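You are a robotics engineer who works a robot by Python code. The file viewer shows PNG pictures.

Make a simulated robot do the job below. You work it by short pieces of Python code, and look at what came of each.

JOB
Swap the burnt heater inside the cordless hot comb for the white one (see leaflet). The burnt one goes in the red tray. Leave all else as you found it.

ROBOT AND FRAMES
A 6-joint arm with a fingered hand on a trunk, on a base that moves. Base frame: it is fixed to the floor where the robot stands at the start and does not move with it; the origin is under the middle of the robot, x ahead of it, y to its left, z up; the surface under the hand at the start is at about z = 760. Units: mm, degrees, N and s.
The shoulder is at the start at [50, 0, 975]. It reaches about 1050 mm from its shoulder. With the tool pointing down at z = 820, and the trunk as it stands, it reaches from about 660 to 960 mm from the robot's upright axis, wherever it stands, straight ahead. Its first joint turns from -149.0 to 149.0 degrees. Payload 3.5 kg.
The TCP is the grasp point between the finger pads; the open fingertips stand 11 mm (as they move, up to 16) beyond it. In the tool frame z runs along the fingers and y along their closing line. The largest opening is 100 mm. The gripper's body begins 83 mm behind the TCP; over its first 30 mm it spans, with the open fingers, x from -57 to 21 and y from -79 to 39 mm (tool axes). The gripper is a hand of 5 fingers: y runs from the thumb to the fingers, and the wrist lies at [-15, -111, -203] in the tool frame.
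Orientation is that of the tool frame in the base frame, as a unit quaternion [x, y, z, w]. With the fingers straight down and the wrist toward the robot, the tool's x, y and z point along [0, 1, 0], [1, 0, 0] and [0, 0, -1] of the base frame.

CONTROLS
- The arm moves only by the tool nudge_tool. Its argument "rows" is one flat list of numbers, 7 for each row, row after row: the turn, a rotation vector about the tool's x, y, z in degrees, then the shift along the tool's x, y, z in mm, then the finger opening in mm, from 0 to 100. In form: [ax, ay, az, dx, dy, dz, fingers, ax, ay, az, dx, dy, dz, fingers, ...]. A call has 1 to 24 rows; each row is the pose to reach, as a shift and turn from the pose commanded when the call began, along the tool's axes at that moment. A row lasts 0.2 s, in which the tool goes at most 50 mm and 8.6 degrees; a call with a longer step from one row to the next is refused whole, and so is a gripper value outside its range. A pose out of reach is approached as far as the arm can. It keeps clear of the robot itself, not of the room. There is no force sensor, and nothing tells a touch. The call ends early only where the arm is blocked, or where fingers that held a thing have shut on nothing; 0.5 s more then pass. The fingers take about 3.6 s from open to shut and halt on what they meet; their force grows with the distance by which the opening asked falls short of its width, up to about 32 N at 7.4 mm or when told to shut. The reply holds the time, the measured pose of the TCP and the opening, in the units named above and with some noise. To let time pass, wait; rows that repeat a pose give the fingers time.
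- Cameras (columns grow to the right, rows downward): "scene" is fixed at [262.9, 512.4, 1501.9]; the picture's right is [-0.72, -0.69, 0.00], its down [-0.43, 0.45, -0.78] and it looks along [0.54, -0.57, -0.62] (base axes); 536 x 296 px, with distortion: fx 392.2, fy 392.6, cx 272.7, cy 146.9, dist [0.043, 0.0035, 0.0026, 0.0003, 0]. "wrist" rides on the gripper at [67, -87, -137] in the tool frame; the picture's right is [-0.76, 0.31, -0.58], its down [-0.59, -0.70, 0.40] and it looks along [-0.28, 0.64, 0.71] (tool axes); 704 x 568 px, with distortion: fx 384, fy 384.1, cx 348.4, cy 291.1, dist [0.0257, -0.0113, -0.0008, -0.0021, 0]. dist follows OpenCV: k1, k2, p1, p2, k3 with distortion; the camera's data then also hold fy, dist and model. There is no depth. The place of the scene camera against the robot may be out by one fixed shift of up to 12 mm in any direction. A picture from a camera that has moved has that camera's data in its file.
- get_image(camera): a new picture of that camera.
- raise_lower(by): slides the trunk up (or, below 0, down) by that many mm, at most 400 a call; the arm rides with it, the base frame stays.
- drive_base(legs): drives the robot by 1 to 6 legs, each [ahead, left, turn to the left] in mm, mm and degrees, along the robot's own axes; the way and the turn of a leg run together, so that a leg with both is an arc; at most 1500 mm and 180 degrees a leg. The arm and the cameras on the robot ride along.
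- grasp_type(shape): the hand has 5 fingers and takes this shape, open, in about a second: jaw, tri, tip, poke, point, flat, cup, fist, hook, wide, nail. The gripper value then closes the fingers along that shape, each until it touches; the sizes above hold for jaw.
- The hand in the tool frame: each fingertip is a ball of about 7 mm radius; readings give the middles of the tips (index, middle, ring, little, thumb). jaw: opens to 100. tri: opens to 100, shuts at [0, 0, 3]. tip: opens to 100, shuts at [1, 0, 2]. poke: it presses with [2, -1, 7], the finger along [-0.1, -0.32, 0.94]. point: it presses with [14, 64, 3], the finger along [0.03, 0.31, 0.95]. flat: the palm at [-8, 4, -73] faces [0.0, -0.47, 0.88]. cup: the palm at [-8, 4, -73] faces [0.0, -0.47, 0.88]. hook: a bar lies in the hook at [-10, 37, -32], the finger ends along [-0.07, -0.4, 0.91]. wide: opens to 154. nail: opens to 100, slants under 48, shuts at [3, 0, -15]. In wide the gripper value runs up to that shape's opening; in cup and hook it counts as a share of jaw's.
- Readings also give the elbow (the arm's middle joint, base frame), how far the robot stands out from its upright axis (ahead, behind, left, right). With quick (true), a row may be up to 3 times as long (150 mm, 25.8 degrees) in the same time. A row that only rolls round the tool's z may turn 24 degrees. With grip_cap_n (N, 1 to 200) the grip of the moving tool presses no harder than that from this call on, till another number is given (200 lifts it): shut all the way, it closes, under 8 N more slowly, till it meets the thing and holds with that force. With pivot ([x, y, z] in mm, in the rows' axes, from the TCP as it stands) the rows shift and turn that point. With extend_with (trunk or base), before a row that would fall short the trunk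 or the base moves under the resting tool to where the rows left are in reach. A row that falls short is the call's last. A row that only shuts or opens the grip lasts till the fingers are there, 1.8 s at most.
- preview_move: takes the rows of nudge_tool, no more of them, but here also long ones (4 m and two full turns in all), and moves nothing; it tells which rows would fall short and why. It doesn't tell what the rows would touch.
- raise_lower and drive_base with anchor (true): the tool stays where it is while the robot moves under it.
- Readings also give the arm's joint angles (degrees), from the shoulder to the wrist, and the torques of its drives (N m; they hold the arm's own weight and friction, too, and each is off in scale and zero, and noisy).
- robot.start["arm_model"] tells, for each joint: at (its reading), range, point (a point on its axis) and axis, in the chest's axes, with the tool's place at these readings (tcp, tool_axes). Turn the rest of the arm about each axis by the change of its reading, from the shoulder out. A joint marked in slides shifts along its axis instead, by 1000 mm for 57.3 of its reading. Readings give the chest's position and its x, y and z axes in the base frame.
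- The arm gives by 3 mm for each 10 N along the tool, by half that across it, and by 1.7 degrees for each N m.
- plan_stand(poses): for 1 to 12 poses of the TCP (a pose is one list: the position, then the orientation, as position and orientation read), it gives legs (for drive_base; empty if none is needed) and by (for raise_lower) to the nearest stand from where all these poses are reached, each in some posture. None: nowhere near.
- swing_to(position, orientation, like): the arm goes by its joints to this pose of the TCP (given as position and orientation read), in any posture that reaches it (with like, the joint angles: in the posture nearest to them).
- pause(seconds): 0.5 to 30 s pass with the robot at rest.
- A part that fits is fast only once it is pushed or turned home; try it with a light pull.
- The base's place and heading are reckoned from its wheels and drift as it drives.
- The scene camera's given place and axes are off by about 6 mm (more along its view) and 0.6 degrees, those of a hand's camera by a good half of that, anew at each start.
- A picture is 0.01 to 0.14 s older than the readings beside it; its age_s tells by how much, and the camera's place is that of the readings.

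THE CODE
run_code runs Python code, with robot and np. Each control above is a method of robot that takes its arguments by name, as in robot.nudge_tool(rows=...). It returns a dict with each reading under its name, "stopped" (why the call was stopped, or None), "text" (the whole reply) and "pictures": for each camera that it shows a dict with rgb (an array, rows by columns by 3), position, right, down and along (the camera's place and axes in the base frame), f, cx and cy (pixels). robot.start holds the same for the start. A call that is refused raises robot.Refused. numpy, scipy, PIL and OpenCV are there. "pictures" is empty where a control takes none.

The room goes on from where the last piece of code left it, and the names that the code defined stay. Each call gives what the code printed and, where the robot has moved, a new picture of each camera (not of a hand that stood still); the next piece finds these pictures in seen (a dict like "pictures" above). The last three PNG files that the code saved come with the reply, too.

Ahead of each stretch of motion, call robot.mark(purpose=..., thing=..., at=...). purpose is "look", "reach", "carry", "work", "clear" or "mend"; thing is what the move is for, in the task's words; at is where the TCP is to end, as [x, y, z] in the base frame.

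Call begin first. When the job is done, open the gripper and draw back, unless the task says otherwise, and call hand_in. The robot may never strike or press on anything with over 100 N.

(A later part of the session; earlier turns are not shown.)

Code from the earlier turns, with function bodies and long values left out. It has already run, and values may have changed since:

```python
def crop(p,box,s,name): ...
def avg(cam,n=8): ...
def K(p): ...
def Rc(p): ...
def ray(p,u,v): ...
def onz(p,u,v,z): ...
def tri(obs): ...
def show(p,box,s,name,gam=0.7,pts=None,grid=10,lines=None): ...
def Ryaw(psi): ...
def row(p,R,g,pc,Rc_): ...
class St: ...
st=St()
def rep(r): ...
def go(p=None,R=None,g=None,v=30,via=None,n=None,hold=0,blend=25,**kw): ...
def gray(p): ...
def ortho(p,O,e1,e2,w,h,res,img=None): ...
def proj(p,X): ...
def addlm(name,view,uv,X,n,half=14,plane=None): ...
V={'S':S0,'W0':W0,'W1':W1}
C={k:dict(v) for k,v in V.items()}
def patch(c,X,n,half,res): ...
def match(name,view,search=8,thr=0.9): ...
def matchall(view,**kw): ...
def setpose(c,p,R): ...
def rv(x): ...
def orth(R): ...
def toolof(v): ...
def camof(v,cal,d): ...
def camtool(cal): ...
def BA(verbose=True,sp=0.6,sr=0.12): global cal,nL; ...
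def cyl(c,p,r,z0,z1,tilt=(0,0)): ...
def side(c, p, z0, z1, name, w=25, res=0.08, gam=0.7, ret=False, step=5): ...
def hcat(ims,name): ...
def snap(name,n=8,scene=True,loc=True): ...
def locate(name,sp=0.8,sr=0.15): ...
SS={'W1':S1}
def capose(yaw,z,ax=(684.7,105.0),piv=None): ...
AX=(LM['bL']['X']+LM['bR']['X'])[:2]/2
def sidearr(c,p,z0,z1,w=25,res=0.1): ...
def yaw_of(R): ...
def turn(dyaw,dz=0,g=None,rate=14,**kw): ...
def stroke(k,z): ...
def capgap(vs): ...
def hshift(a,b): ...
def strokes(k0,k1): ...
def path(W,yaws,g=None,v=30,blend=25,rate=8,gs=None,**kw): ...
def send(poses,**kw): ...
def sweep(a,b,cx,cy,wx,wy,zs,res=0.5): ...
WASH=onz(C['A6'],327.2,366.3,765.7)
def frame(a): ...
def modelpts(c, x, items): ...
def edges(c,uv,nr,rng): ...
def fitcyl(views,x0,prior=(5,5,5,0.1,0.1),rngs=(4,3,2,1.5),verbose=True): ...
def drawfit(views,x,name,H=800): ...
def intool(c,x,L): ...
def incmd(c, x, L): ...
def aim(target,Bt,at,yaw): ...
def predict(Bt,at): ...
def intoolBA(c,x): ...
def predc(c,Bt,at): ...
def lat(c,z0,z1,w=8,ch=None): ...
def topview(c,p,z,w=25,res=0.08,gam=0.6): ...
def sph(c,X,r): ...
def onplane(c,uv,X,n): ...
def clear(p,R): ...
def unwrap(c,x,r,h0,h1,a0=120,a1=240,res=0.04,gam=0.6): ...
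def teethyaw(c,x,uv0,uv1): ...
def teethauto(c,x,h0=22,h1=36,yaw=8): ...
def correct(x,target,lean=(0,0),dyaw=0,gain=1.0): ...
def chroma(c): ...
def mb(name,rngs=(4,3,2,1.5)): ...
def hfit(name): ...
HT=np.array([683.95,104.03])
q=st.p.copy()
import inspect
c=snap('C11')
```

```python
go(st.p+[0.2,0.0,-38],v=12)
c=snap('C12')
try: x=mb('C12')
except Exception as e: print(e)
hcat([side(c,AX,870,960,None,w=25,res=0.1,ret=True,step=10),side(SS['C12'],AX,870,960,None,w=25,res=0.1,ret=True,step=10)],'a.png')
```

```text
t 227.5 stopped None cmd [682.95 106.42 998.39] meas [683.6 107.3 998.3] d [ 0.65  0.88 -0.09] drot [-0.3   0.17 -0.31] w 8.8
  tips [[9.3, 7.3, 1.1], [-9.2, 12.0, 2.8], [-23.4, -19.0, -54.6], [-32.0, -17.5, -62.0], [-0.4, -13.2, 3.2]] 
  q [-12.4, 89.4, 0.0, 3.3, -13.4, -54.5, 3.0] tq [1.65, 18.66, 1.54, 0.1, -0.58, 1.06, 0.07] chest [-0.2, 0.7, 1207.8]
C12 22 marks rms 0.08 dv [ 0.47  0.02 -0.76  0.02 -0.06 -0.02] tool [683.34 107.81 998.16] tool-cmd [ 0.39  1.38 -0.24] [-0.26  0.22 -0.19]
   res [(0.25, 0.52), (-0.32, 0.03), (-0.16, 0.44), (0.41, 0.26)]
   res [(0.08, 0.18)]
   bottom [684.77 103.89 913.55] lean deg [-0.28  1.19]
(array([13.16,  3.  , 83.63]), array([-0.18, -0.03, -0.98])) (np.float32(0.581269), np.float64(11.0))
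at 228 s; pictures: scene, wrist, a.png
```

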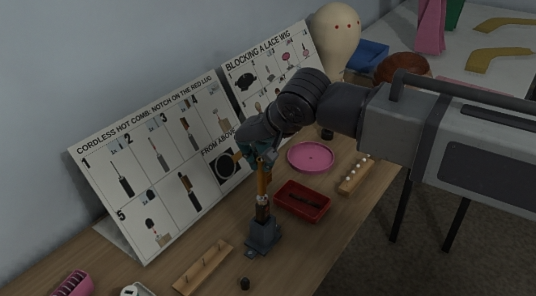

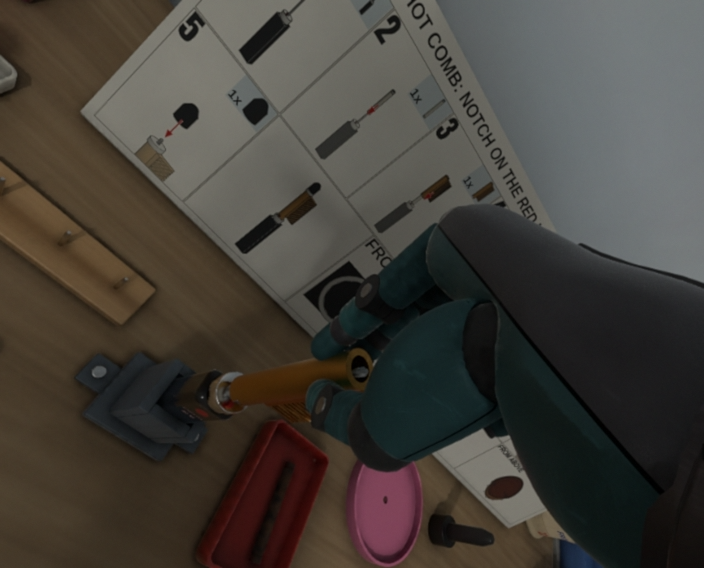

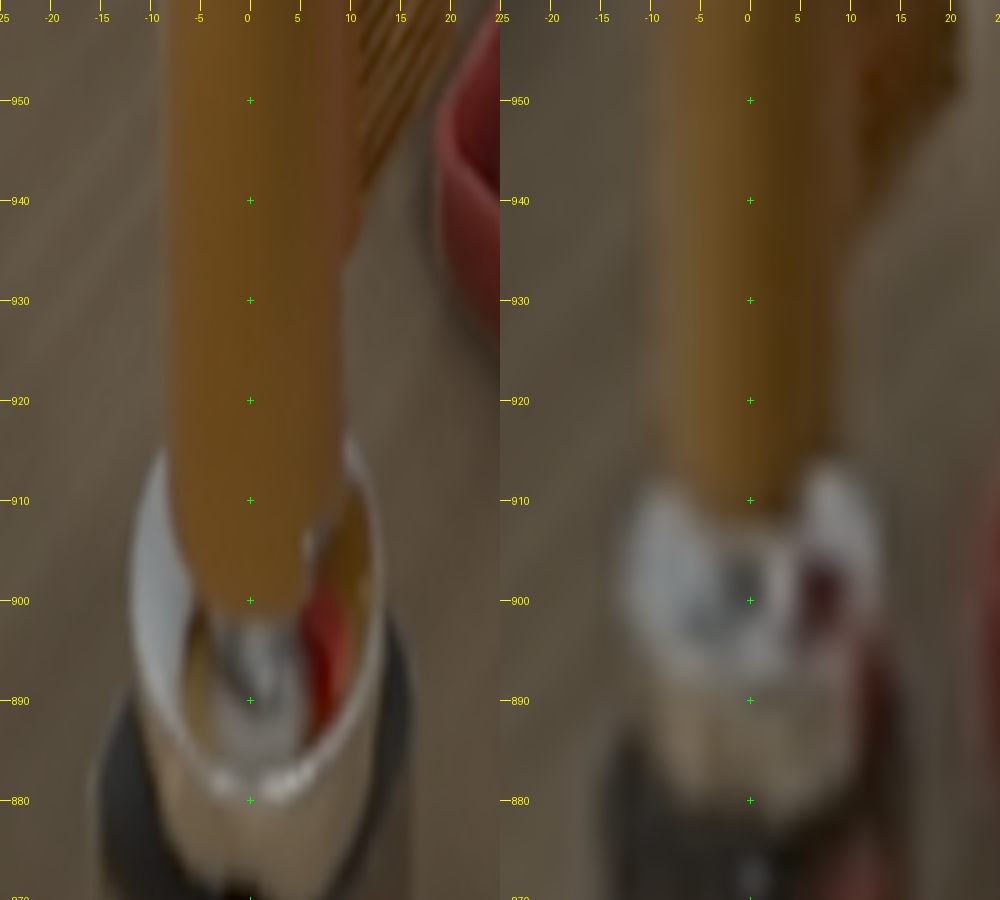

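```python
go(st.p+[0.0,-0.2,-12.0],v=4)
c=snap('C13')
try: x=mb('C13')
except Exception as e: print(e)
hcat([side(c,AX,870,1030,None,w=22,res=0.16,ret=True,step=10),side(C['B1'],AX,870,1030,None,w=22,res=0.16,ret=True,step=10),side(SS['C13'],AX,870,1030,None,w=22,res=0.16,ret=True,step=10),side(SS['B1'],AX,870,1030,None,w=22,res=0.16,ret=True,step=10)],'a.png')
```

```text
t 228.7 stopped None cmd [682.95 106.22 986.39] meas [683.9 106.1 986.9] d [ 0.95 -0.12  0.51] drot [-0.3   0.17 -0.31] w 8.8
  tips [[9.3, 7.3, 1.1], [-9.2, 12.0, 2.8], [-23.4, -19.0, -54.6], [-32.0, -17.5, -62.0], [-0.4, -13.2, 3.2]] 
  q [-12.3, 88.2, 0.0, 3.3, -13.6, -53.2, 3.2] tq [1.29, 17.97, 1.35, 0.0, -0.59, 1.09, 0.12] chest [-0.3, 0.7, 1207.8]
C13 21 marks rms 0.07 dv [ 0.45  0.79 -0.99  0.07 -0.05  0.  ] tool [683.65 107.11 986.84] tool-cmd [0.71 0.89 0.45] [-0.25  0.13 -0.22]
   res [(0.16, 0.49), (-0.07, 0.08), (0.18, 0.52), (0.38, 0.27)]
   res [(0.04, 0.55)]
   bottom [683.57 104.58 902.25] lean deg [0.64 0.31]
(array([14.75,  1.61, 83.31]), array([-0.2 , -0.01, -0.98])) (np.float32(0.8052791), np.float64(10.25))
at 229 s; pictures: scene, wrist, a.png
```

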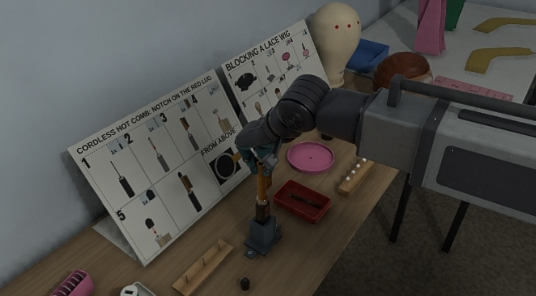

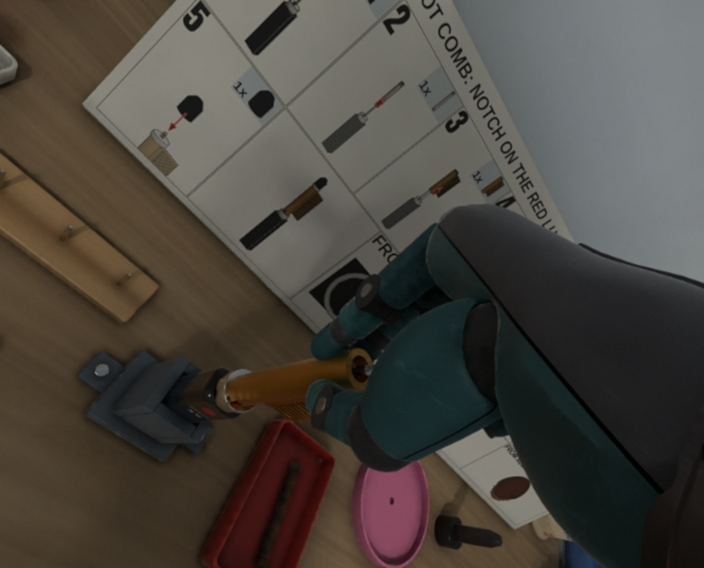

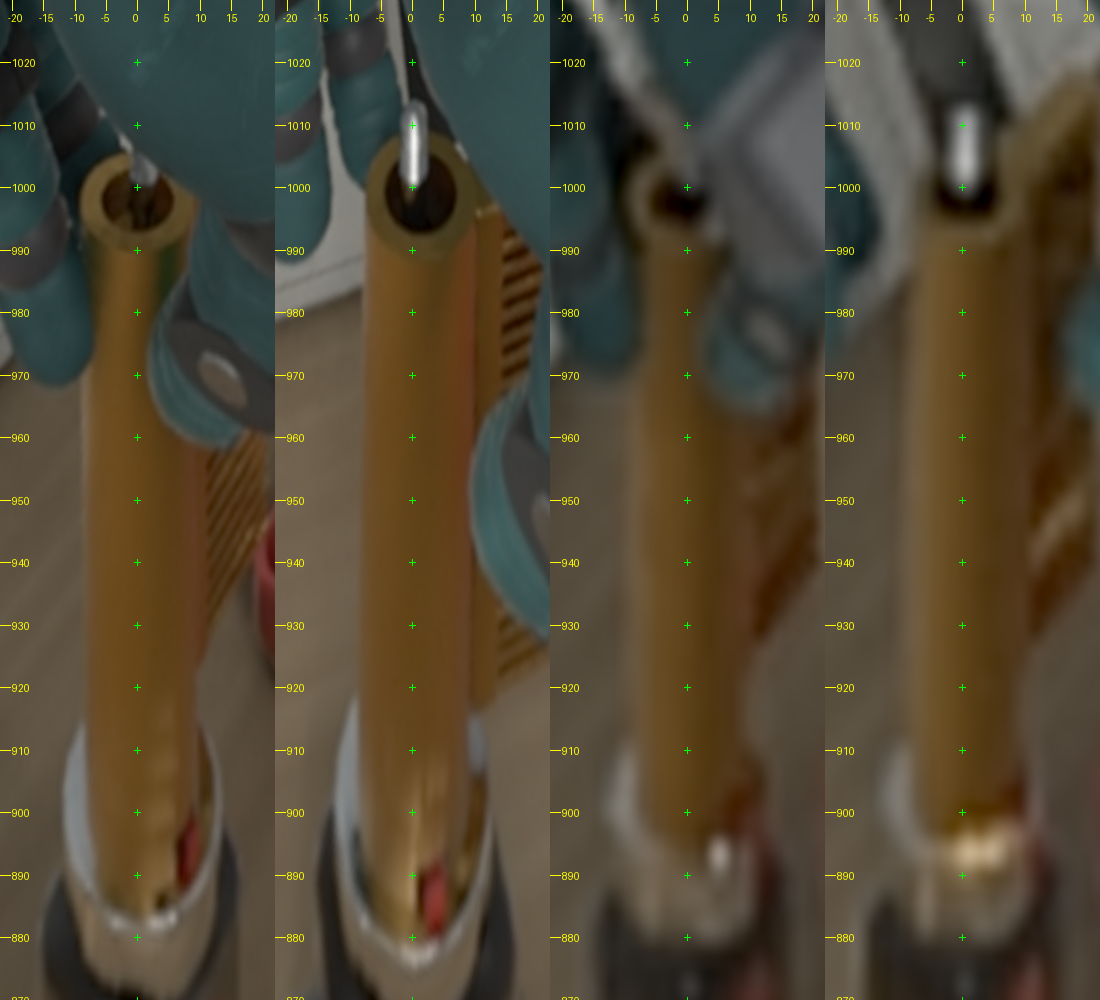

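```python
robot.mark(purpose='clear',thing='comb barrel',at=[683,106,1045])
go(g=32,n=1)
c=snap('C14')
hcat([side(c,AX,870,1030,None,w=22,res=0.16,ret=True,step=10),side(C['B1'],AX,870,1030,None,w=22,res=0.16,ret=True,step=10),side(SS['C14'],AX,870,1030,None,w=22,res=0.16,ret=True,step=10),side(SS['B1'],AX,870,1030,None,w=22,res=0.16,ret=True,step=10)],'a.png')
for k in V:
    r=V[k].get('r')
    if r and r.get('shape')=='tri': print(k,r['gripper_width'],[r['fingertips'][i] for i in (0,1,4)] if not isinstance(r['fingertips'],dict) else r['fingertips'], np.round(C[k].get('tp',[0]),1) if k in C else '')
```

```text
t 230.4 stopped None cmd [682.95 106.22 986.39] meas [683.9 106.3 986.9] d [0.95 0.08 0.51] drot [-0.3   0.17 -0.31] w 33.1
  tips [[9.0, 23.0, 4.0], [-8.4, 22.4, 3.9], [-23.3, -16.7, -44.5], [-32.7, -15.5, -51.8], [-0.7, -24.0, 2.3]] 
  q [-12.3, 88.2, 0.0, 3.3, -13.6, -53.3, 3.3] tq [1.42, 17.02, 1.73, -0.72, -0.53, 1.03, 0.11] chest [-0.4, 0.7, 1207.8]
C14 21 marks rms 0.07 dv [ 0.39  0.83 -0.98  0.05 -0.04 -0.02] tool [683.58 107.38 986.89] tool-cmd [0.63 1.15 0.5 ] [-0.3   0.15 -0.24]
W1 55.0 [[9.3, 34.0, 4.6], [-9.1, 34.3, 3.7], [0.5, -36.0, 3.8]] [ 686.9  101.3 1099.8]
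W2 37.6 [[9.0, 25.7, 3.5], [-9.2, 26.3, 3.7], [-0.3, -25.8, 2.9]] [ 684.3  103.5 1017.2]
W3 14.0 [[9.0, 13.4, 4.4], [-9.3, 14.3, 3.2], [0.7, -12.1, 2.6]] [ 684.7  103.6 1017.2]
W4 11.8 [[8.8, 13.7, 3.4], [-8.2, 14.1, 3.0], [-0.1, -11.5, 3.5]] [ 681.2  103.2 1022. ]
W5 11.8 [[8.8, 13.7, 3.4], [-8.2, 14.1, 3.0], [-0.1, -11.5, 3.5]] [ 681.7  103.8 1029.6]
W6 5.5 [[8.2, 4.5, 1.4], [-10.5, 17.7, 5.1], [-7.7, -9.3, 1.7]] [ 681.7  100.3 1019.2]
W7 45.7 [[9.4, 29.7, 4.1], [-9.1, 31.1, 4.2], [0.4, -30.3, 3.5]] [ 680.3  102.  1013.2]
W8 32.1 [[7.3, 22.6, 4.4], [-8.4, 23.3, 2.6], [-0.3, -24.7, 2.9]] [ 682.4  103.  1014.8]
W9 14.7 [[9.2, 15.4, 4.5], [-8.7, 13.6, 4.0], [0.5, -13.9, 3.6]] [ 682.3  103.1 1014.9]
W10 12.7 [[8.1, 14.2, 4.1], [-10.0, 13.2, 4.2], [0.5, -13.9, 3.6]] [ 682.2  104.  1019.6]
W11 14.2 [[8.1, 14.2, 4.1], [-8.5, 14.6, 4.0], [0.5, -13.9, 3.6]] [ 685.   101.  1015.4]
W12 35.7 [[8.4, 25.5, 3.6], [-8.8, 24.6, 4.7], [-0.3, -26.6, 2.9]] [ 684.6  101.1 1016.5]
W13 35.7 [[8.4, 25.5, 3.6], [-8.8, 24.6, 4.7], [-0.3, -26.6, 2.9]] [ 685.3  101.3 1016.2]
W14 35.7 [[8.4, 25.5, 3.6], [-8.8, 24.6, 4.7], [-0.3, -26.6, 2.9]] [ 685.8  108.2 1017.1]
W15 13.7 [[9.4, 13.4, 3.7], [-9.4, 16.4, 3.9], [0.0, -12.0, 2.9]] [ 686.6  108.1 1015.8]
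W16 13.7 [[9.4, 13.4, 3.7], [-9.4, 16.4, 3.9], [0.6, -12.3, 2.8]] [ 688.7  101.3 1018.6]
W17 32.5 [[8.9, 23.4, 3.6], [-9.3, 22.8, 3.1], [-0.8, -24.2, 3.1]] [ 685.   108.4 1017.8]
W18 15.6 [[7.9, 14.1, 4.9], [-9.1, 14.8, 2.7], [-0.4, -13.9, 2.2]] [ 685.   108.1 1017.8]
W19 14.8 [[8.6, 13.3, 2.9], [-9.7, 14.5, 3.5], [-0.1, -13.2, 3.1]] [ 688.1  103.3 1018.3]
W20 32.9 [[9.0, 22.7, 3.3], [-9.4, 23.2, 5.0], [-0.4, -24.1, 2.5]] [ 685.8  109.  1017.8]
W21 16.1 [[8.3, 15.6, 4.1], [-8.9, 16.2, 3.8], [0.0, -12.7, 2.0]] [ 685.3  109.  1018. ]
W22 13.4 [[8.3, 14.0, 4.0], [-9.2, 14.6, 4.4], [-0.1, -14.1, 3.6]] [ 687.9  102.6 1021.1]
U4a 29.9 [[8.7, 22.6, 3.6], [-9.4, 22.5, 4.3], [0.1, -23.7, 3.4]] [ 684.8  108.6 1019.2]
U4b 14.3 [[8.9, 12.1, 3.7], [-9.0, 12.8, 4.2], [-0.1, -15.0, 2.0]] [ 687.2  102.8 1020.9]
U5a 34.9 [[9.0, 22.4, 2.8], [-9.0, 23.9, 4.3], [0.6, -24.3, 2.5]] [ 685.4  107.7 1019.3]
U5b 13.9 [[8.1, 13.0, 3.5], [-9.4, 12.6, 2.9], [-0.6, -13.3, 3.3]] [ 688.5  101.4 1021.6]
U6a 31.1 [[8.1, 22.5, 3.9], [-7.9, 23.1, 4.3], [0.3, -24.1, 2.6]] [ 685.6  107.1 1019.8]
U6b 14.9 [[8.6, 12.9, 3.1], [-8.5, 13.1, 3.8], [0.6, -15.2, 3.4]] [ 686.9  101.1 1022.2]
U7a 33.2 [[8.6, 22.7, 3.6], [-8.2, 24.0, 4.3], [-0.1, -23.8, 2.7]] [ 684.7  108.2 1020.4]
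U7b 14.4 [[9.2, 14.5, 3.1], [-9.4, 12.8, 3.5], [-0.7, -13.5, 2.6]] [ 686.3  102.5 1022.6]
U8a 33.2 [[7.9, 23.7, 4.6], [-8.4, 22.3, 3.7], [0.2, -24.1, 2.1]] [ 685.3  107.5 1020.5]
U8b 13.7 [[8.8, 14.7, 4.1], [-7.2, 13.4, 4.7], [-1.2, -15.0, 2.1]] [ 686.5  102.5 1024.6]
P1 14.1 [[8.8, 14.7, 4.1], [-9.4, 13.4, 3.2], [-0.2, -15.4, 2.5]] [ 678.1  120.2 1051.2]
P2 12.3 [[7.7, 12.9, 4.0], [-9.3, 12.7, 3.7], [-0.5, -14.7, 3.0]] [627.  213.3 794.4]
P3 12.6 [[7.7, 12.9, 4.0], [-8.6, 13.2, 3.1], [-0.5, -14.7, 3.0]] [627.1 214.  772.9]
P4 33.8 [[8.2, 24.5, 4.5], [-9.7, 24.2, 3.9], [0.2, -24.6, 3.3]] [627.2 213.9 772.9]
A1 32.3 [[7.6, 22.8, 4.0], [-9.1, 22.6, 4.0], [-0.6, -24.4, 3.3]] [ 684.3  103.  1004.1]
A2 14.8 [[8.2, 15.0, 4.1], [-9.3, 13.0, 2.8], [0.5, -15.0, 3.3]] [ 683.7  102.8 1005.1]
A3 12.0 [[8.0, 14.2, 4.2], [-9.5, 12.1, 3.2], [0.5, -15.0, 3.3]] [ 675.1  127.9 1037.5]
A4 12.0 [[8.0, 14.2, 4.2], [-9.5, 12.1, 3.2], [0.5, -15.0, 3.3]] [623.3 272.6 779. ]
A5 12.9 [[8.0, 14.2, 4.2], [-9.0, 12.1, 3.6], [-0.1, -13.9, 1.3]] [621.3 270.3 772.5]
A6 37.7 [[8.5, 23.0, 3.9], [-8.7, 27.3, 3.0], [0.2, -24.9, 2.7]] [621.6 270.6 772.1]
A7 29.5 [[8.5, 23.0, 3.9], [-9.2, 23.0, 4.0], [0.3, -24.2, 2.4]] [621.4 268.3 813.2]
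B1 31.6 [[9.7, 24.3, 4.1], [-8.8, 24.5, 4.4], [0.6, -25.0, 2.1]] [684.4 103.8 986.2]
B2 10.1 [[8.1, 11.2, 3.2], [-8.3, 10.3, 3.9], [0.5, -13.9, 3.5]] [683.7 103.3 986.2]
B3 11.7 [[7.7, 12.4, 3.1], [-9.5, 12.2, 3.8], [-0.4, -13.3, 2.5]] [ 683.9  103.5 1036. ]
B4 11.0 [[7.7, 11.0, 2.9], [-9.5, 12.2, 3.8], [-0.4, -13.3, 2.5]] [ 684.7  102.2 1112.4]
B5 11.0 [[7.7, 11.0, 2.9], [-9.5, 12.2, 3.8], [-0.4, -13.3, 2.5]] [723.2 245.5 891.2]
B6 11.4 [[7.7, 11.0, 2.9], [-9.5, 12.2, 3.8], [-0.4, -13.7, 3.2]] [725.1 245.6 852.6]
B7 34.1 [[7.6, 22.9, 2.7], [-9.1, 23.9, 4.3], [-0.4, -24.1, 3.6]] [725.4 245.8 852.4]
B8 34.1 [[7.6, 22.9, 2.7], [-9.1, 23.9, 4.3], [-0.4, -24.1, 3.6]] [724.7 247.5 927.6]
H1 30.7 [[7.9, 20.2, 2.8], [-9.0, 21.3, 3.1], [0.3, -22.5, 2.5]] [685.7 103.7 980.6]
H2 23.8 [[7.8, 19.1, 3.3], [-9.0, 16.7, 2.9], [0.0, -16.8, 3.1]] [682.9 103.7 981. ]
H3 9.9 [[9.3, 8.1, 1.2], [-9.2, 11.5, 4.3], [-0.1, -11.6, 3.6]] [ 682.3  102.7 1025.6]
H4 27.5 [[8.7, 21.6, 4.1], [-9.0, 21.3, 3.6], [0.2, -22.1, 3.6]] [684.  102.9 980.1]
H5 5.2 [[9.4, 12.6, 3.1], [-9.7, 5.7, 3.2], [0.7, -8.2, 1.9]] [684.1 102.7 980.4]
H6 5.7 [[7.4, 13.1, 3.1], [-8.9, 3.5, 3.0], [1.1, -6.6, 2.2]] [ 681.   102.  1025.8]
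H7 5.7 [[7.4, 13.1, 3.1], [-8.9, 3.5, 3.0], [1.1, -6.6, 2.2]] [ 682.5  100.8 1106.4]
H8 3.4 [[8.8, 12.7, 3.2], [-8.4, 1.7, 2.9], [0.7, -4.8, 1.6]] [709.7 -45.8 826.1]
H9 44.5 [[8.8, 34.3, 4.6], [-9.6, 26.7, 4.1], [0.0, -27.6, 2.9]] [700.5 -48.  818.4]
H10 41.7 [[8.3, 29.0, 3.8], [-9.6, 26.7, 4.1], [0.0, -27.6, 2.9]] [728.4 -43.2 886.3]
N1 27.7 [[9.4, 20.9, 3.1], [-8.1, 21.9, 4.9], [-0.2, -22.0, 2.8]] [717.2 296.  874.8]
N2 27.7 [[9.4, 20.9, 3.1], [-8.1, 21.9, 4.9], [-0.2, -22.0, 2.8]] [719.5 294.7 845.7]
N3 4.2 [[8.4, 7.5, 2.9], [-9.3, 6.4, 3.5], [0.6, -9.9, 1.8]] [717.8 294.4 844.5]
N4 6.6 [[8.4, 7.5, 2.9], [-9.3, 6.4, 3.5], [0.1, -10.5, 3.3]] [717.5 295.  890.1]
N5 6.6 [[8.4, 7.5, 2.9], [-9.3, 6.4, 3.5], [0.1, -10.5, 3.3]] [ 681.7  102.  1105.5]
N6 6.6 [[8.4, 7.5, 2.9], [-9.3, 6.4, 3.5], [0.1, -10.5, 3.3]] [ 685.9   99.2 1091.7]
N7 6.6 [[8.4, 7.5, 2.9], [-9.3, 6.4, 3.5], [0.1, -10.5, 3.3]] [ 683.5  101.9 1089.8]
N8 6.6 [[8.4, 7.5, 2.9], [-9.3, 6.4, 3.5], [0.1, -10.5, 3.3]] [ 684.2  101.6 1083.8]
N9 6.6 [[8.4, 7.5, 2.9], [-9.3, 6.4, 3.5], [0.1, -10.5, 3.3]] [ 683.9  101.1 1028.9]
N10 6.6 [[7.5, 7.8, 1.8], [-9.3, 6.4, 3.5], [0.1, -10.5, 3.3]] [683.6 102.1 979. ]
N11 30.9 [[7.1, 23.0, 3.5], [-9.0, 21.8, 2.7], [0.7, -23.0, 2.9]] [683.8 102.1 977. ]
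C1 34.0 [[8.2, 24.4, 3.7], [-8.9, 24.0, 2.6], [0.2, -24.9, 2.8]] [724.5 221.8 880.2]
C2 34.0 [[8.2, 24.4, 3.7], [-8.9, 24.0, 2.6], [0.2, -24.9, 2.8]] [723.9 221.1 850.3]
C3 11.0 [[8.2, 10.2, 3.3], [-8.7, 13.0, 2.8], [-0.2, -13.1, 2.3]] [723.7 221.2 850.3]
C4 9.4 [[8.9, 8.9, 4.5], [-8.7, 13.0, 2.8], [-0.2, -13.1, 2.3]] [725.4 246.4 904.9]
C5 13.1 [[10.2, 9.0, 2.0], [-8.7, 13.0, 2.8], [-0.2, -13.1, 2.3]] [ 683.9  104.7 1110.8]
C6 9.5 [[8.6, 9.3, 3.4], [-9.2, 12.0, 2.8], [-0.4, -13.2, 3.2]] [ 680.7  106.4 1080.9]
C7 9.5 [[8.6, 9.3, 3.4], [-9.2, 12.0, 2.8], [-0.4, -13.2, 3.2]] [ 682.2  107.  1080.8]
C8 9.5 [[9.1, 8.6, 1.9], [-9.2, 12.0, 2.8], [-0.4, -13.2, 3.2]] [ 683.3  107.5 1074.6]
C9 9.5 [[8.9, 8.4, 3.5], [-9.2, 12.0, 2.8], [-0.4, -13.2, 3.2]] [ 683.1  106.8 1075.4]
C10 9.5 [[8.9, 8.4, 3.5], [-9.2, 12.0, 2.8], [-0.4, -13.2, 3.2]] [ 683.   106.7 1070.5]
C11 8.8 [[9.3, 7.3, 1.1], [-9.2, 12.0, 2.8], [-0.4, -13.2, 3.2]] [ 682.8  107.1 1036. ]
C12 8.8 [[9.3, 7.3, 1.1], [-9.2, 12.0, 2.8], [-0.4, -13.2, 3.2]] [683.3 107.8 998.2]
C13 8.8 [[9.3, 7.3, 1.1], [-9.2, 12.0, 2.8], [-0.4, -13.2, 3.2]] [683.7 107.1 986.8]
C14 33.1 [[9.0, 23.0, 4.0], [-8.4, 22.4, 3.9], [-0.7, -24.0, 2.3]] [683.6 107.4 986.9]
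at 230 s; pictures: scene, wrist, a.png
```

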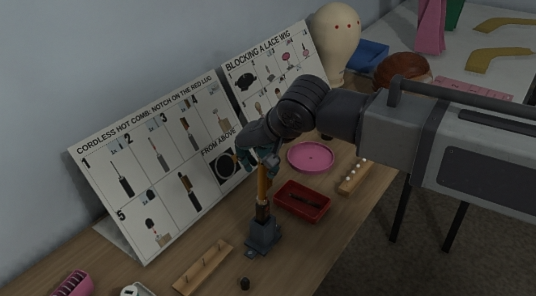

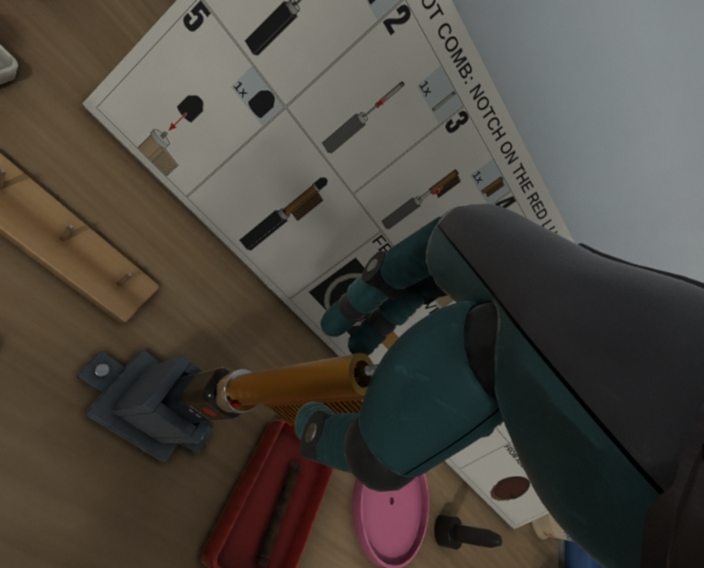

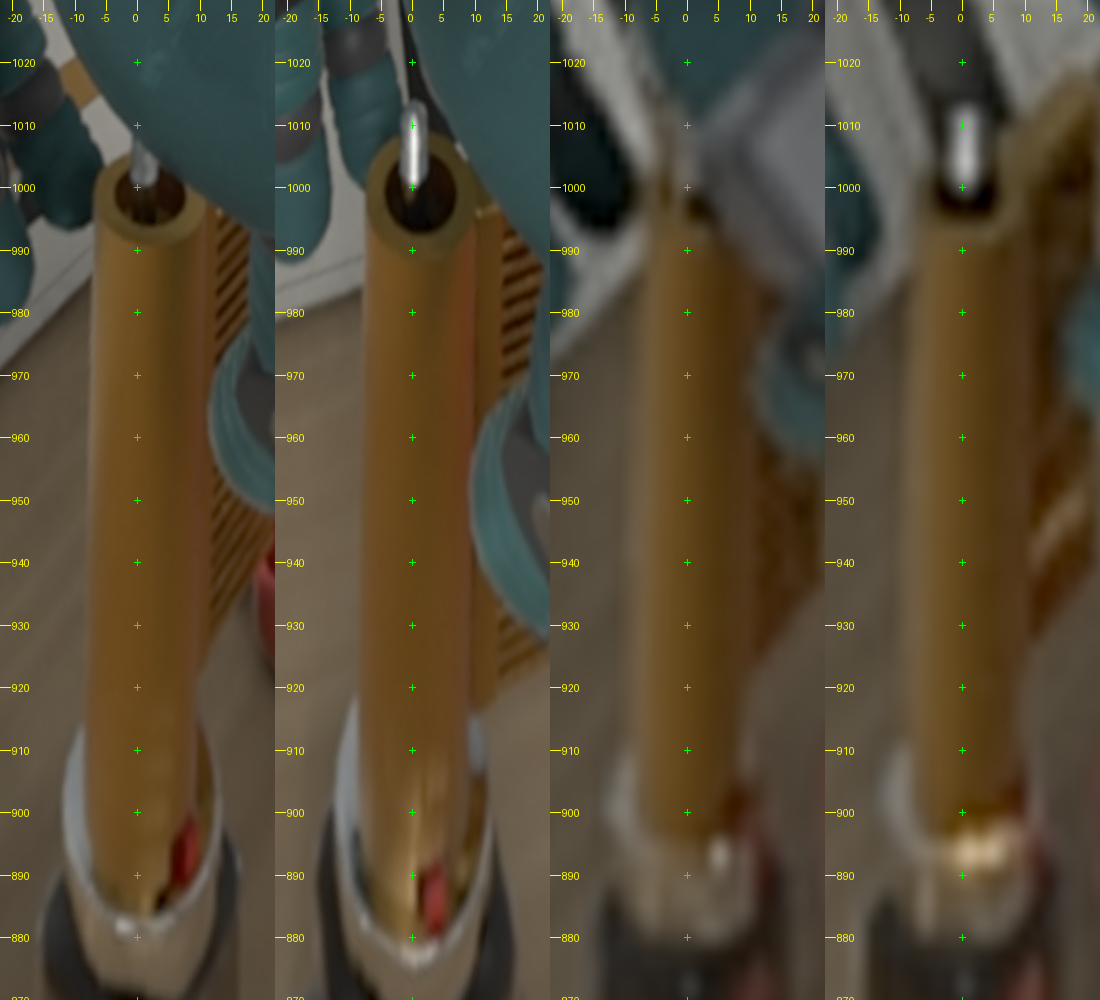

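```python
p,R=capose(45,788,ax=WASH)
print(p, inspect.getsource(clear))
print(clear(p,R))
robot.mark(purpose='reach',thing='washer',at=[float(p[0]),float(p[1]),772])
path([[683,106.2,1058],[635,215,1040],[p[0],p[1],870],p],[10,25,45,45],g=32,v=36,blend=30,tilt=[0,0,0])
c=snap('D1')
hcat([side(c,WASH,745,800,None,w=30,res=0.12,ret=True,step=5),side(SS['D1'],WASH,745,800,None,w=30,res=0.12,ret=True,step=5)],'a.png')
hcat([side(SS['D1'],AX,870,1030,None,w=25,res=0.16,ret=True,step=10),side(SS['A7'],AX,870,1030,None,w=25,res=0.16,ret=True,step=10)],'b.png')
```

```text
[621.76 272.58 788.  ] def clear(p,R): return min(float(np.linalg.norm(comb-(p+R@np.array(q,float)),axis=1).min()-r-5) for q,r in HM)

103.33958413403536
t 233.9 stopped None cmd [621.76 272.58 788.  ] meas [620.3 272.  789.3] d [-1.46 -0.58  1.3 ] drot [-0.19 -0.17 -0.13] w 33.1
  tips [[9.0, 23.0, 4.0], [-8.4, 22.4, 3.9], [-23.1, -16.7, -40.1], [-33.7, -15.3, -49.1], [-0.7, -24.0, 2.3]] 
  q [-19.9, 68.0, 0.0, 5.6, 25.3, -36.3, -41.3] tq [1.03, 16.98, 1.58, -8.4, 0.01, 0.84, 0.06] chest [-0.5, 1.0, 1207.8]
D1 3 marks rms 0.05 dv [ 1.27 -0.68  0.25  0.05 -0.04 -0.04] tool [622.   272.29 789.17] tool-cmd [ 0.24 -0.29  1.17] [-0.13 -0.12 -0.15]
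at 234 s; pictures: scene, wrist, a.png, b.png
```

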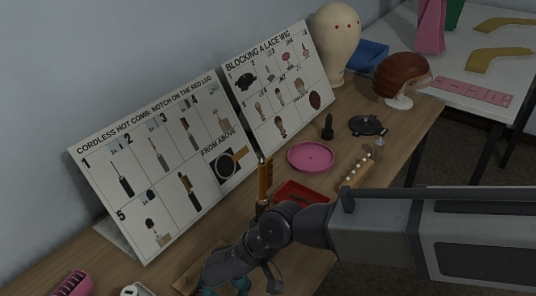

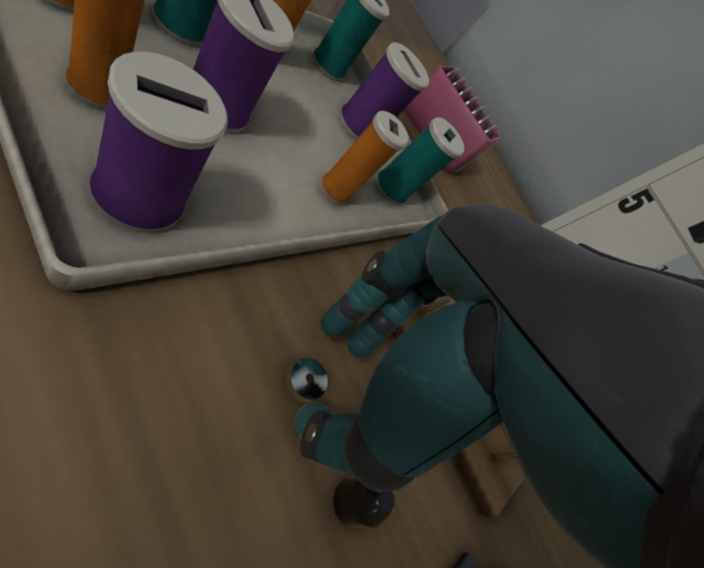

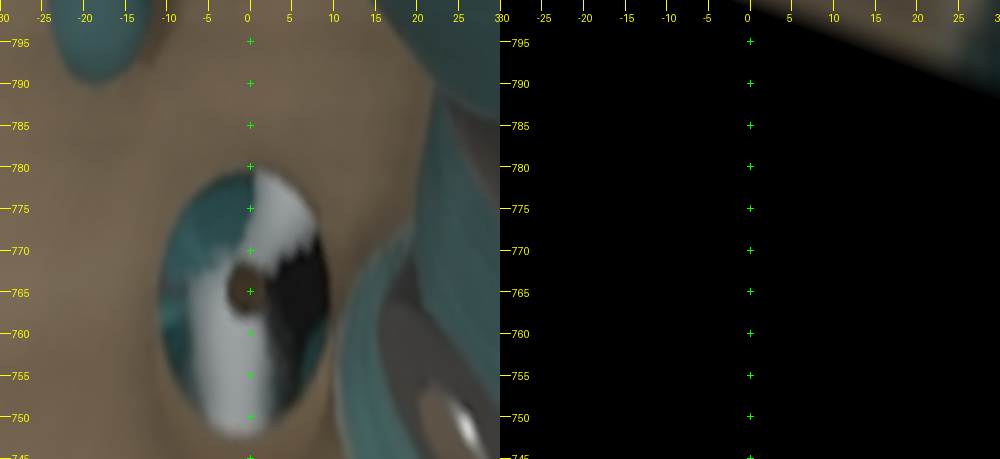

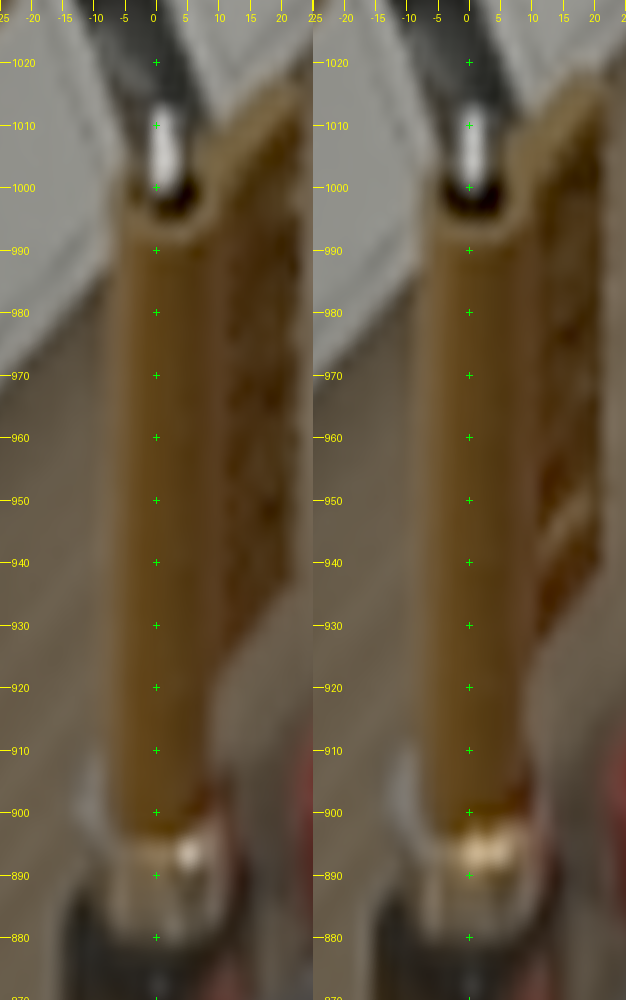

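```python
go(st.p+[-0.2,0.7,-16.3],v=7)
c=snap('D2',scene=False)
show(c,(260,280,420,460),5,'a.png')
```

```text
t 234.9 stopped None cmd [621.56 273.28 771.7 ] meas [623.  274.5 772.2] d [1.44 1.22 0.5 ] drot [-0.19 -0.17 -0.13] w 33.4
  tips [[9.0, 23.0, 4.0], [-8.4, 22.4, 3.9], [-23.1, -16.7, -40.1], [-33.7, -15.3, -49.1], [-0.7, -24.0, 2.3]] 
  q [-20.0, 66.5, 0.0, 6.1, 26.1, -34.9, -42.3] tq [1.07, 16.62, 1.81, -9.87, -0.09, 0.65, 0.16] chest [-0.6, 0.9, 1207.9]
D2 3 marks rms 0.06 dv [-0.61  0.41 -0.57  0.09  0.02  0.09] tool [623.88 273.27 772.59] tool-cmd [ 2.32 -0.01  0.89] [-0.11 -0.09 -0.08]
at 235 s; pictures: scene, wrist, a.png
```

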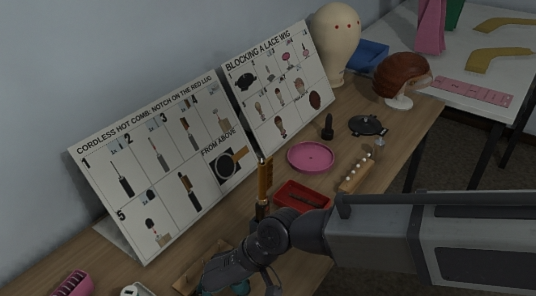

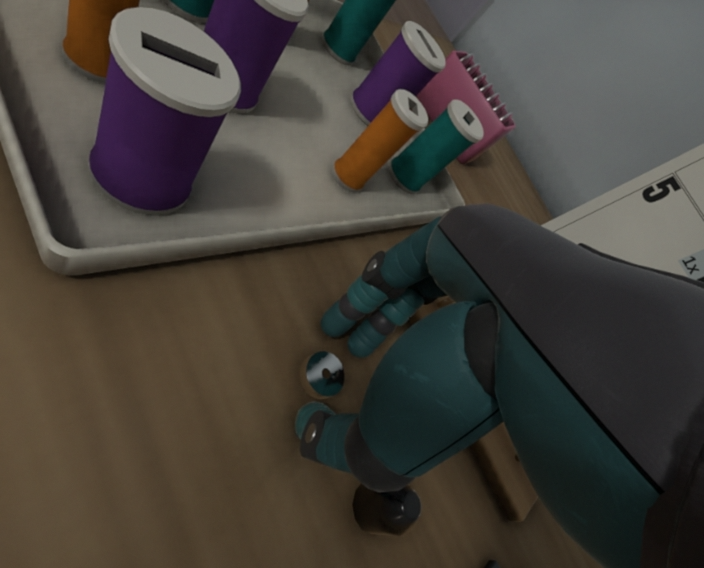

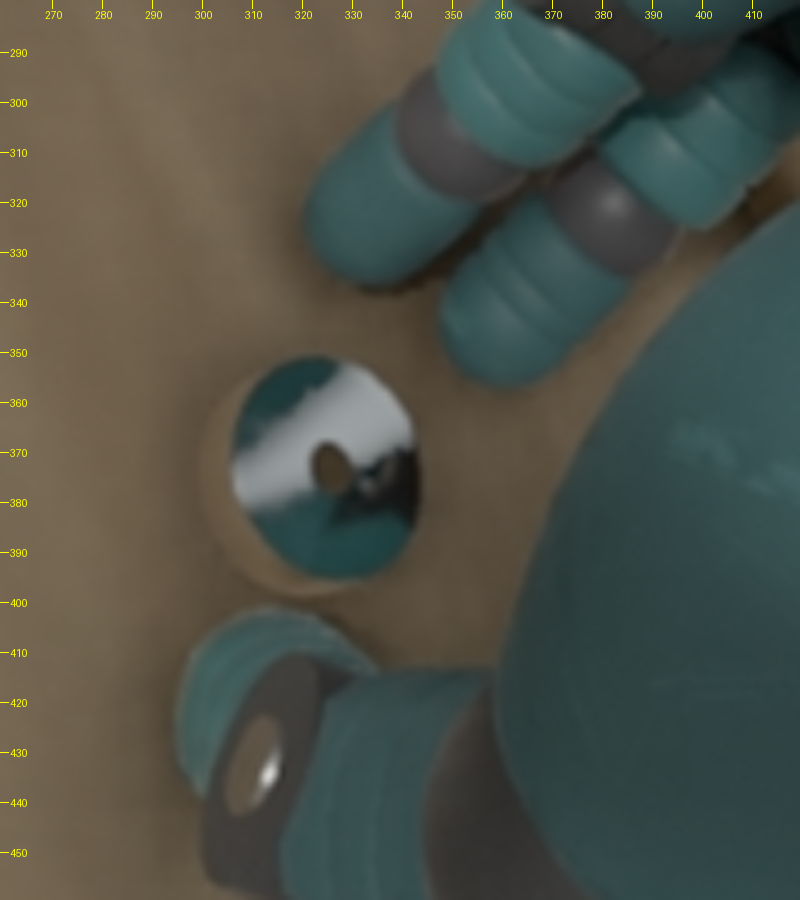

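```python
go(g=0,n=1,grip_cap_n=8)
c=snap('D3',scene=False)
show(c,(260,280,420,460),5,'a.png')
```

```text
t 236.8 stopped None cmd [621.56 273.28 771.7 ] meas [622.2 271.3 772.8] d [ 0.64 -1.98  1.1 ] drot [-0.19 -0.17 -0.13] w 11.9
  tips [[8.0, 13.5, 3.5], [-9.8, 8.9, 3.4], [-23.6, -18.1, -44.6], [-32.3, -17.3, -54.2], [0.4, -12.7, 3.3]] 
  q [-20.0, 66.6, 0.0, 6.0, 26.1, -35.0, -42.3] tq [1.06, 15.31, 1.64, -7.65, -0.07, 0.73, 0.08] chest [-0.8, 0.8, 1207.9]
D3 3 marks rms 0.06 dv [-0.66  0.44 -0.58  0.08  0.03  0.07] tool [623.62 273.08 773.15] tool-cmd [ 2.07 -0.21  1.45] [-0.13 -0.12 -0.09]
at 237 s; pictures: scene, wrist, a.png
```

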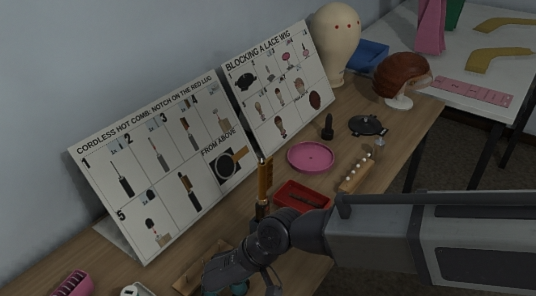

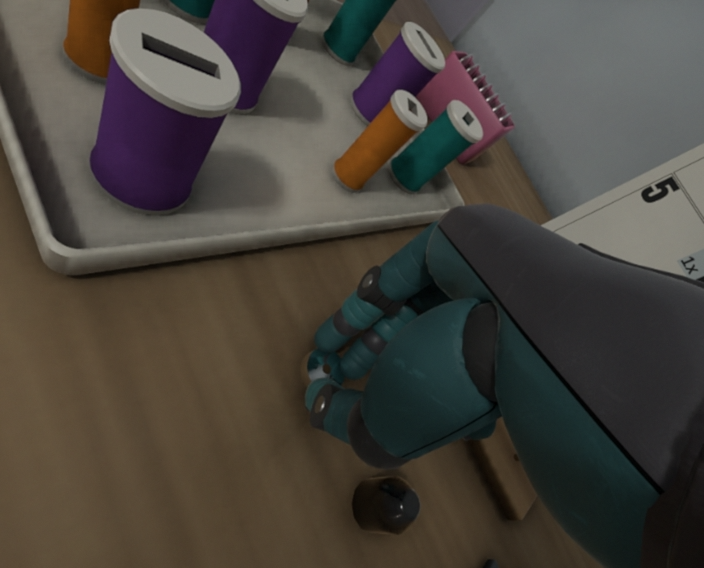

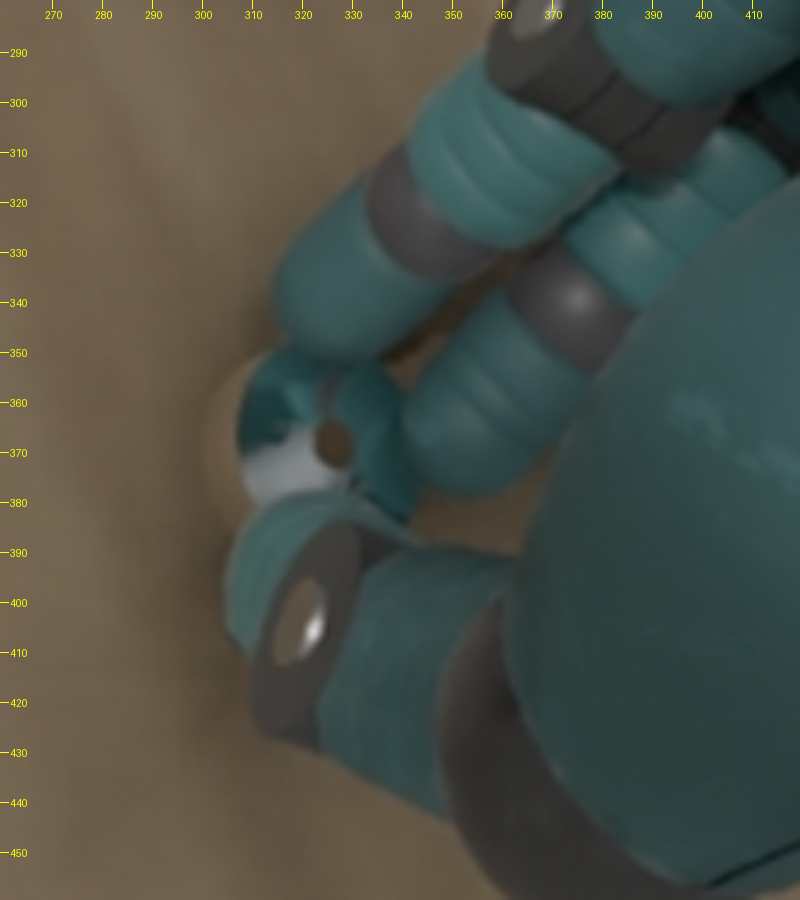

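```python
robot.mark(purpose='carry',thing='washer',at=[684,103,1012])
go(st.p+[0,0,12],v=6)
c=snap('D4',scene=False)
show(c,(260,280,420,460),5,'a.png')
```

```text
t 237.9 stopped stopped in row 3: the held thing left the tool; the commanded pose is now the measured one cmd [621.56 273.28 783.7 ] meas [621.7 273.3 784.1] d [0.14 0.02 0.4 ] drot [-0.19 -0.17 -0.13] w 1.2
  tips [[9.2, 8.1, 1.9], [-9.3, 4.9, 4.0], [-23.5, -17.3, -40.5], [-32.8, -16.6, -48.9], [0.6, -5.8, 3.1]] 
  q [-20.1, 67.5, 0.0, 5.8, 25.5, -35.7, -41.5] tq [1.84, 17.42, 1.52, -8.82, 0.04, 0.77, 0.04] chest [-0.5, 1.0, 1207.8]
t: 237.9
position: [621.7, 273.3, 784.1]
orientation: [0.384, 0.924, -0.001, 0.002]
gripper_width: 1.2
shape: tri
fingertips: [[9.2, 8.1, 1.9], [-9.3, 4.9, 4.0], [-23.5, -17.3, -40.5], [-32.8, -16.6, -48.9], [0.6, -5.8, 3.1]]
joint angles: [-20.1, 67.5, 0.0, 5.8, 25.5, -35.7, -41.5]
joint torques: [1.84, 17.42, 1.52, -8.82, 0.04, 0.77, 0.04]
elbow: [470.1, 155.2, 1023.1]
joints allow a turn about the tool's z of: [190.0, -150.0]
trunk travel left (down, up): [-704.0, 6.0]
robot x, y, heading: [-1.4, -1.2, -0.2]
stands out: [681.0, 310.0, 316.0, 310.0]
chest position: [-0.5, 1.0, 1207.8]
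chest axes: [[1.0, 0.0, 0.0007], [0.0, 1.0, -0.0011], [-0.0007, 0.0011, 1.0]]
stopped in row 3: the held thing left the tool; the commanded pose is now the measured one
Traceback (most recent call last):
  File "code96", line 2, in <module>
    go(st.p+[0,0,12],v=6)
    ~~^^^^^^^^^^^^^^^^^^^
  File "code5", line 36, in go
    return send(poses,**kw)
  File "code36", line 12, in send
    if r['stopped'] or 'out of reach' in r['text']: print(r['text']); raise RuntimeError('stopped')
                                                                      ^^^^^^^^^^^^^^^^^^^^^^^^^^^^^
RuntimeError: stopped
at 238 s; pictures: scene, wrist
```

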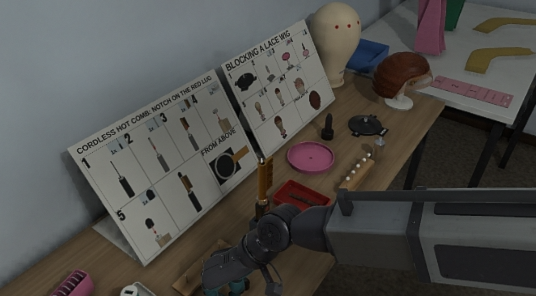

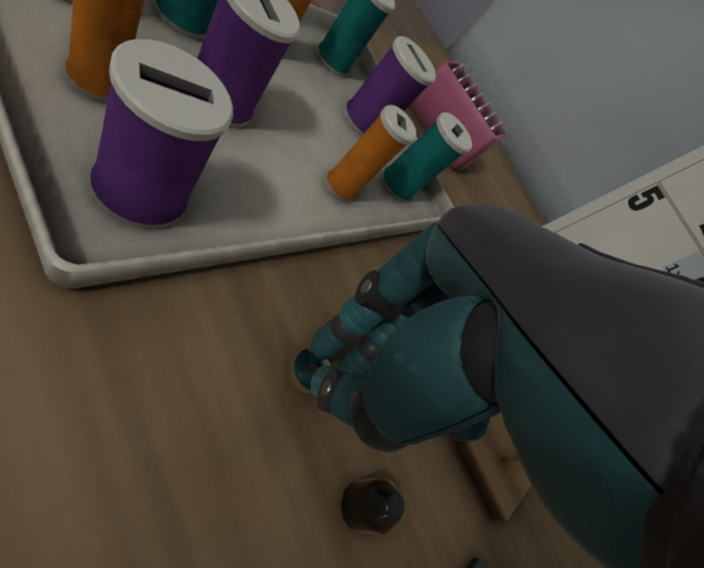

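```python
st.p=st.pm.copy(); st.R=st.Rm.copy()
c=snap('D4',scene=False)
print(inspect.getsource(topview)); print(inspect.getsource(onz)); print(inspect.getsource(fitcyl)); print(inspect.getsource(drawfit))
show(c,(260,280,420,460),5,'a.png')
for uv in [(70,290),(250,265),(440,225)]:
    print(onz(C['D4'],uv,759))
```

```text
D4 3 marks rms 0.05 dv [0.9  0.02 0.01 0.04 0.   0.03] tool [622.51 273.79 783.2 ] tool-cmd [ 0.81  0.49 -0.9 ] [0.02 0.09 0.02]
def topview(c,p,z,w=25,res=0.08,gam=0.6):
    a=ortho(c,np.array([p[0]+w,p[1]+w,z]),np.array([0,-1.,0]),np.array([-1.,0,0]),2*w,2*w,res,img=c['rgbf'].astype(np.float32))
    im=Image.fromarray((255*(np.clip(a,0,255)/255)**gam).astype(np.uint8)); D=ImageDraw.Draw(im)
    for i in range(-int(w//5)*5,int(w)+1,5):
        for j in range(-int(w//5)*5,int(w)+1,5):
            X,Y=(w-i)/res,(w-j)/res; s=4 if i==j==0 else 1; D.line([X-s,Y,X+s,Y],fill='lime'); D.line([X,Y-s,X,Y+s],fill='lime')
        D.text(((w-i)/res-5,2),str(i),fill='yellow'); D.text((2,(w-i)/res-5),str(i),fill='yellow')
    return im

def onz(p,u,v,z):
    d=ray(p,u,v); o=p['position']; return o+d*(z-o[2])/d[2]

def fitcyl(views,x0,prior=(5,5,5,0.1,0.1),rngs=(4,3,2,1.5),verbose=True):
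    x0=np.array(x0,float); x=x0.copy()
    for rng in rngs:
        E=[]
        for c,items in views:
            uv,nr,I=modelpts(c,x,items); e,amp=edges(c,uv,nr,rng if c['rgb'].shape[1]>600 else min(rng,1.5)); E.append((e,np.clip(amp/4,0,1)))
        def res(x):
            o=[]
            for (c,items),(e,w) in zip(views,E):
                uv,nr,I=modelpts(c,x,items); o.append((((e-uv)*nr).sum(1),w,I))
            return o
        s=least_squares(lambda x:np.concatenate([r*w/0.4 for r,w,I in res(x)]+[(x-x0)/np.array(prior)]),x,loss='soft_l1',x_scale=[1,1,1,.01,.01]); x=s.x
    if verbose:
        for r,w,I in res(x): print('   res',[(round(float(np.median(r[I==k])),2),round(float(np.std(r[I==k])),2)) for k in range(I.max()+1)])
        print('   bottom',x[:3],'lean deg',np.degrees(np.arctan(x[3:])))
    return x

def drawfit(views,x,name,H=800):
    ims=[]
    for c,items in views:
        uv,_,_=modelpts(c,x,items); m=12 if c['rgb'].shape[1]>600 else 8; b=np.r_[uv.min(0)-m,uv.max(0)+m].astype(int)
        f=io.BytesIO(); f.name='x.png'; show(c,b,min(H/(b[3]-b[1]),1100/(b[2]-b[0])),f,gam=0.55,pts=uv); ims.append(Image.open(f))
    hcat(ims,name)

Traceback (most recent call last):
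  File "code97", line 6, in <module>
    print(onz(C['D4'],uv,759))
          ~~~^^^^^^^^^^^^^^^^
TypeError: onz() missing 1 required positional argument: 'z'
at 238 s; pictures: a.png
```

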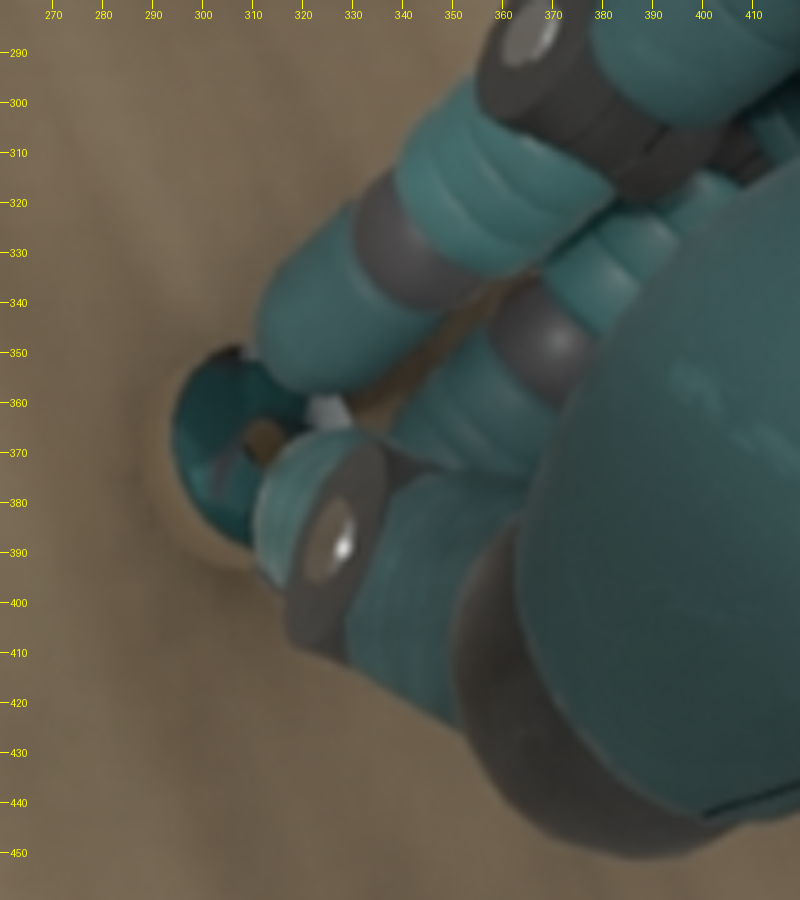

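```python
for uv in [(70,290),(250,265),(440,225)]:
    print(onz(C['D4'],*uv,759))
print(onz(C['D4'],311.8,368.3,765.0), onz(C['D2'],325.6,373.2,765.0),onz(C['D3'],326.2,368.2,765.0))
hcat([topview(C[k],WASH,765,w=20,res=0.1) for k in ['D1','D2','D4']],'a.png')
```

```text
[534.12 331.33 759.  ]
[609.17 338.93 759.  ]
[793.53 369.46 759.  ]
[622.59 279.55 765.  ] [623.23 274.02 765.  ] [624.57 276.01 765.  ]
at 238 s; pictures: a.png
```

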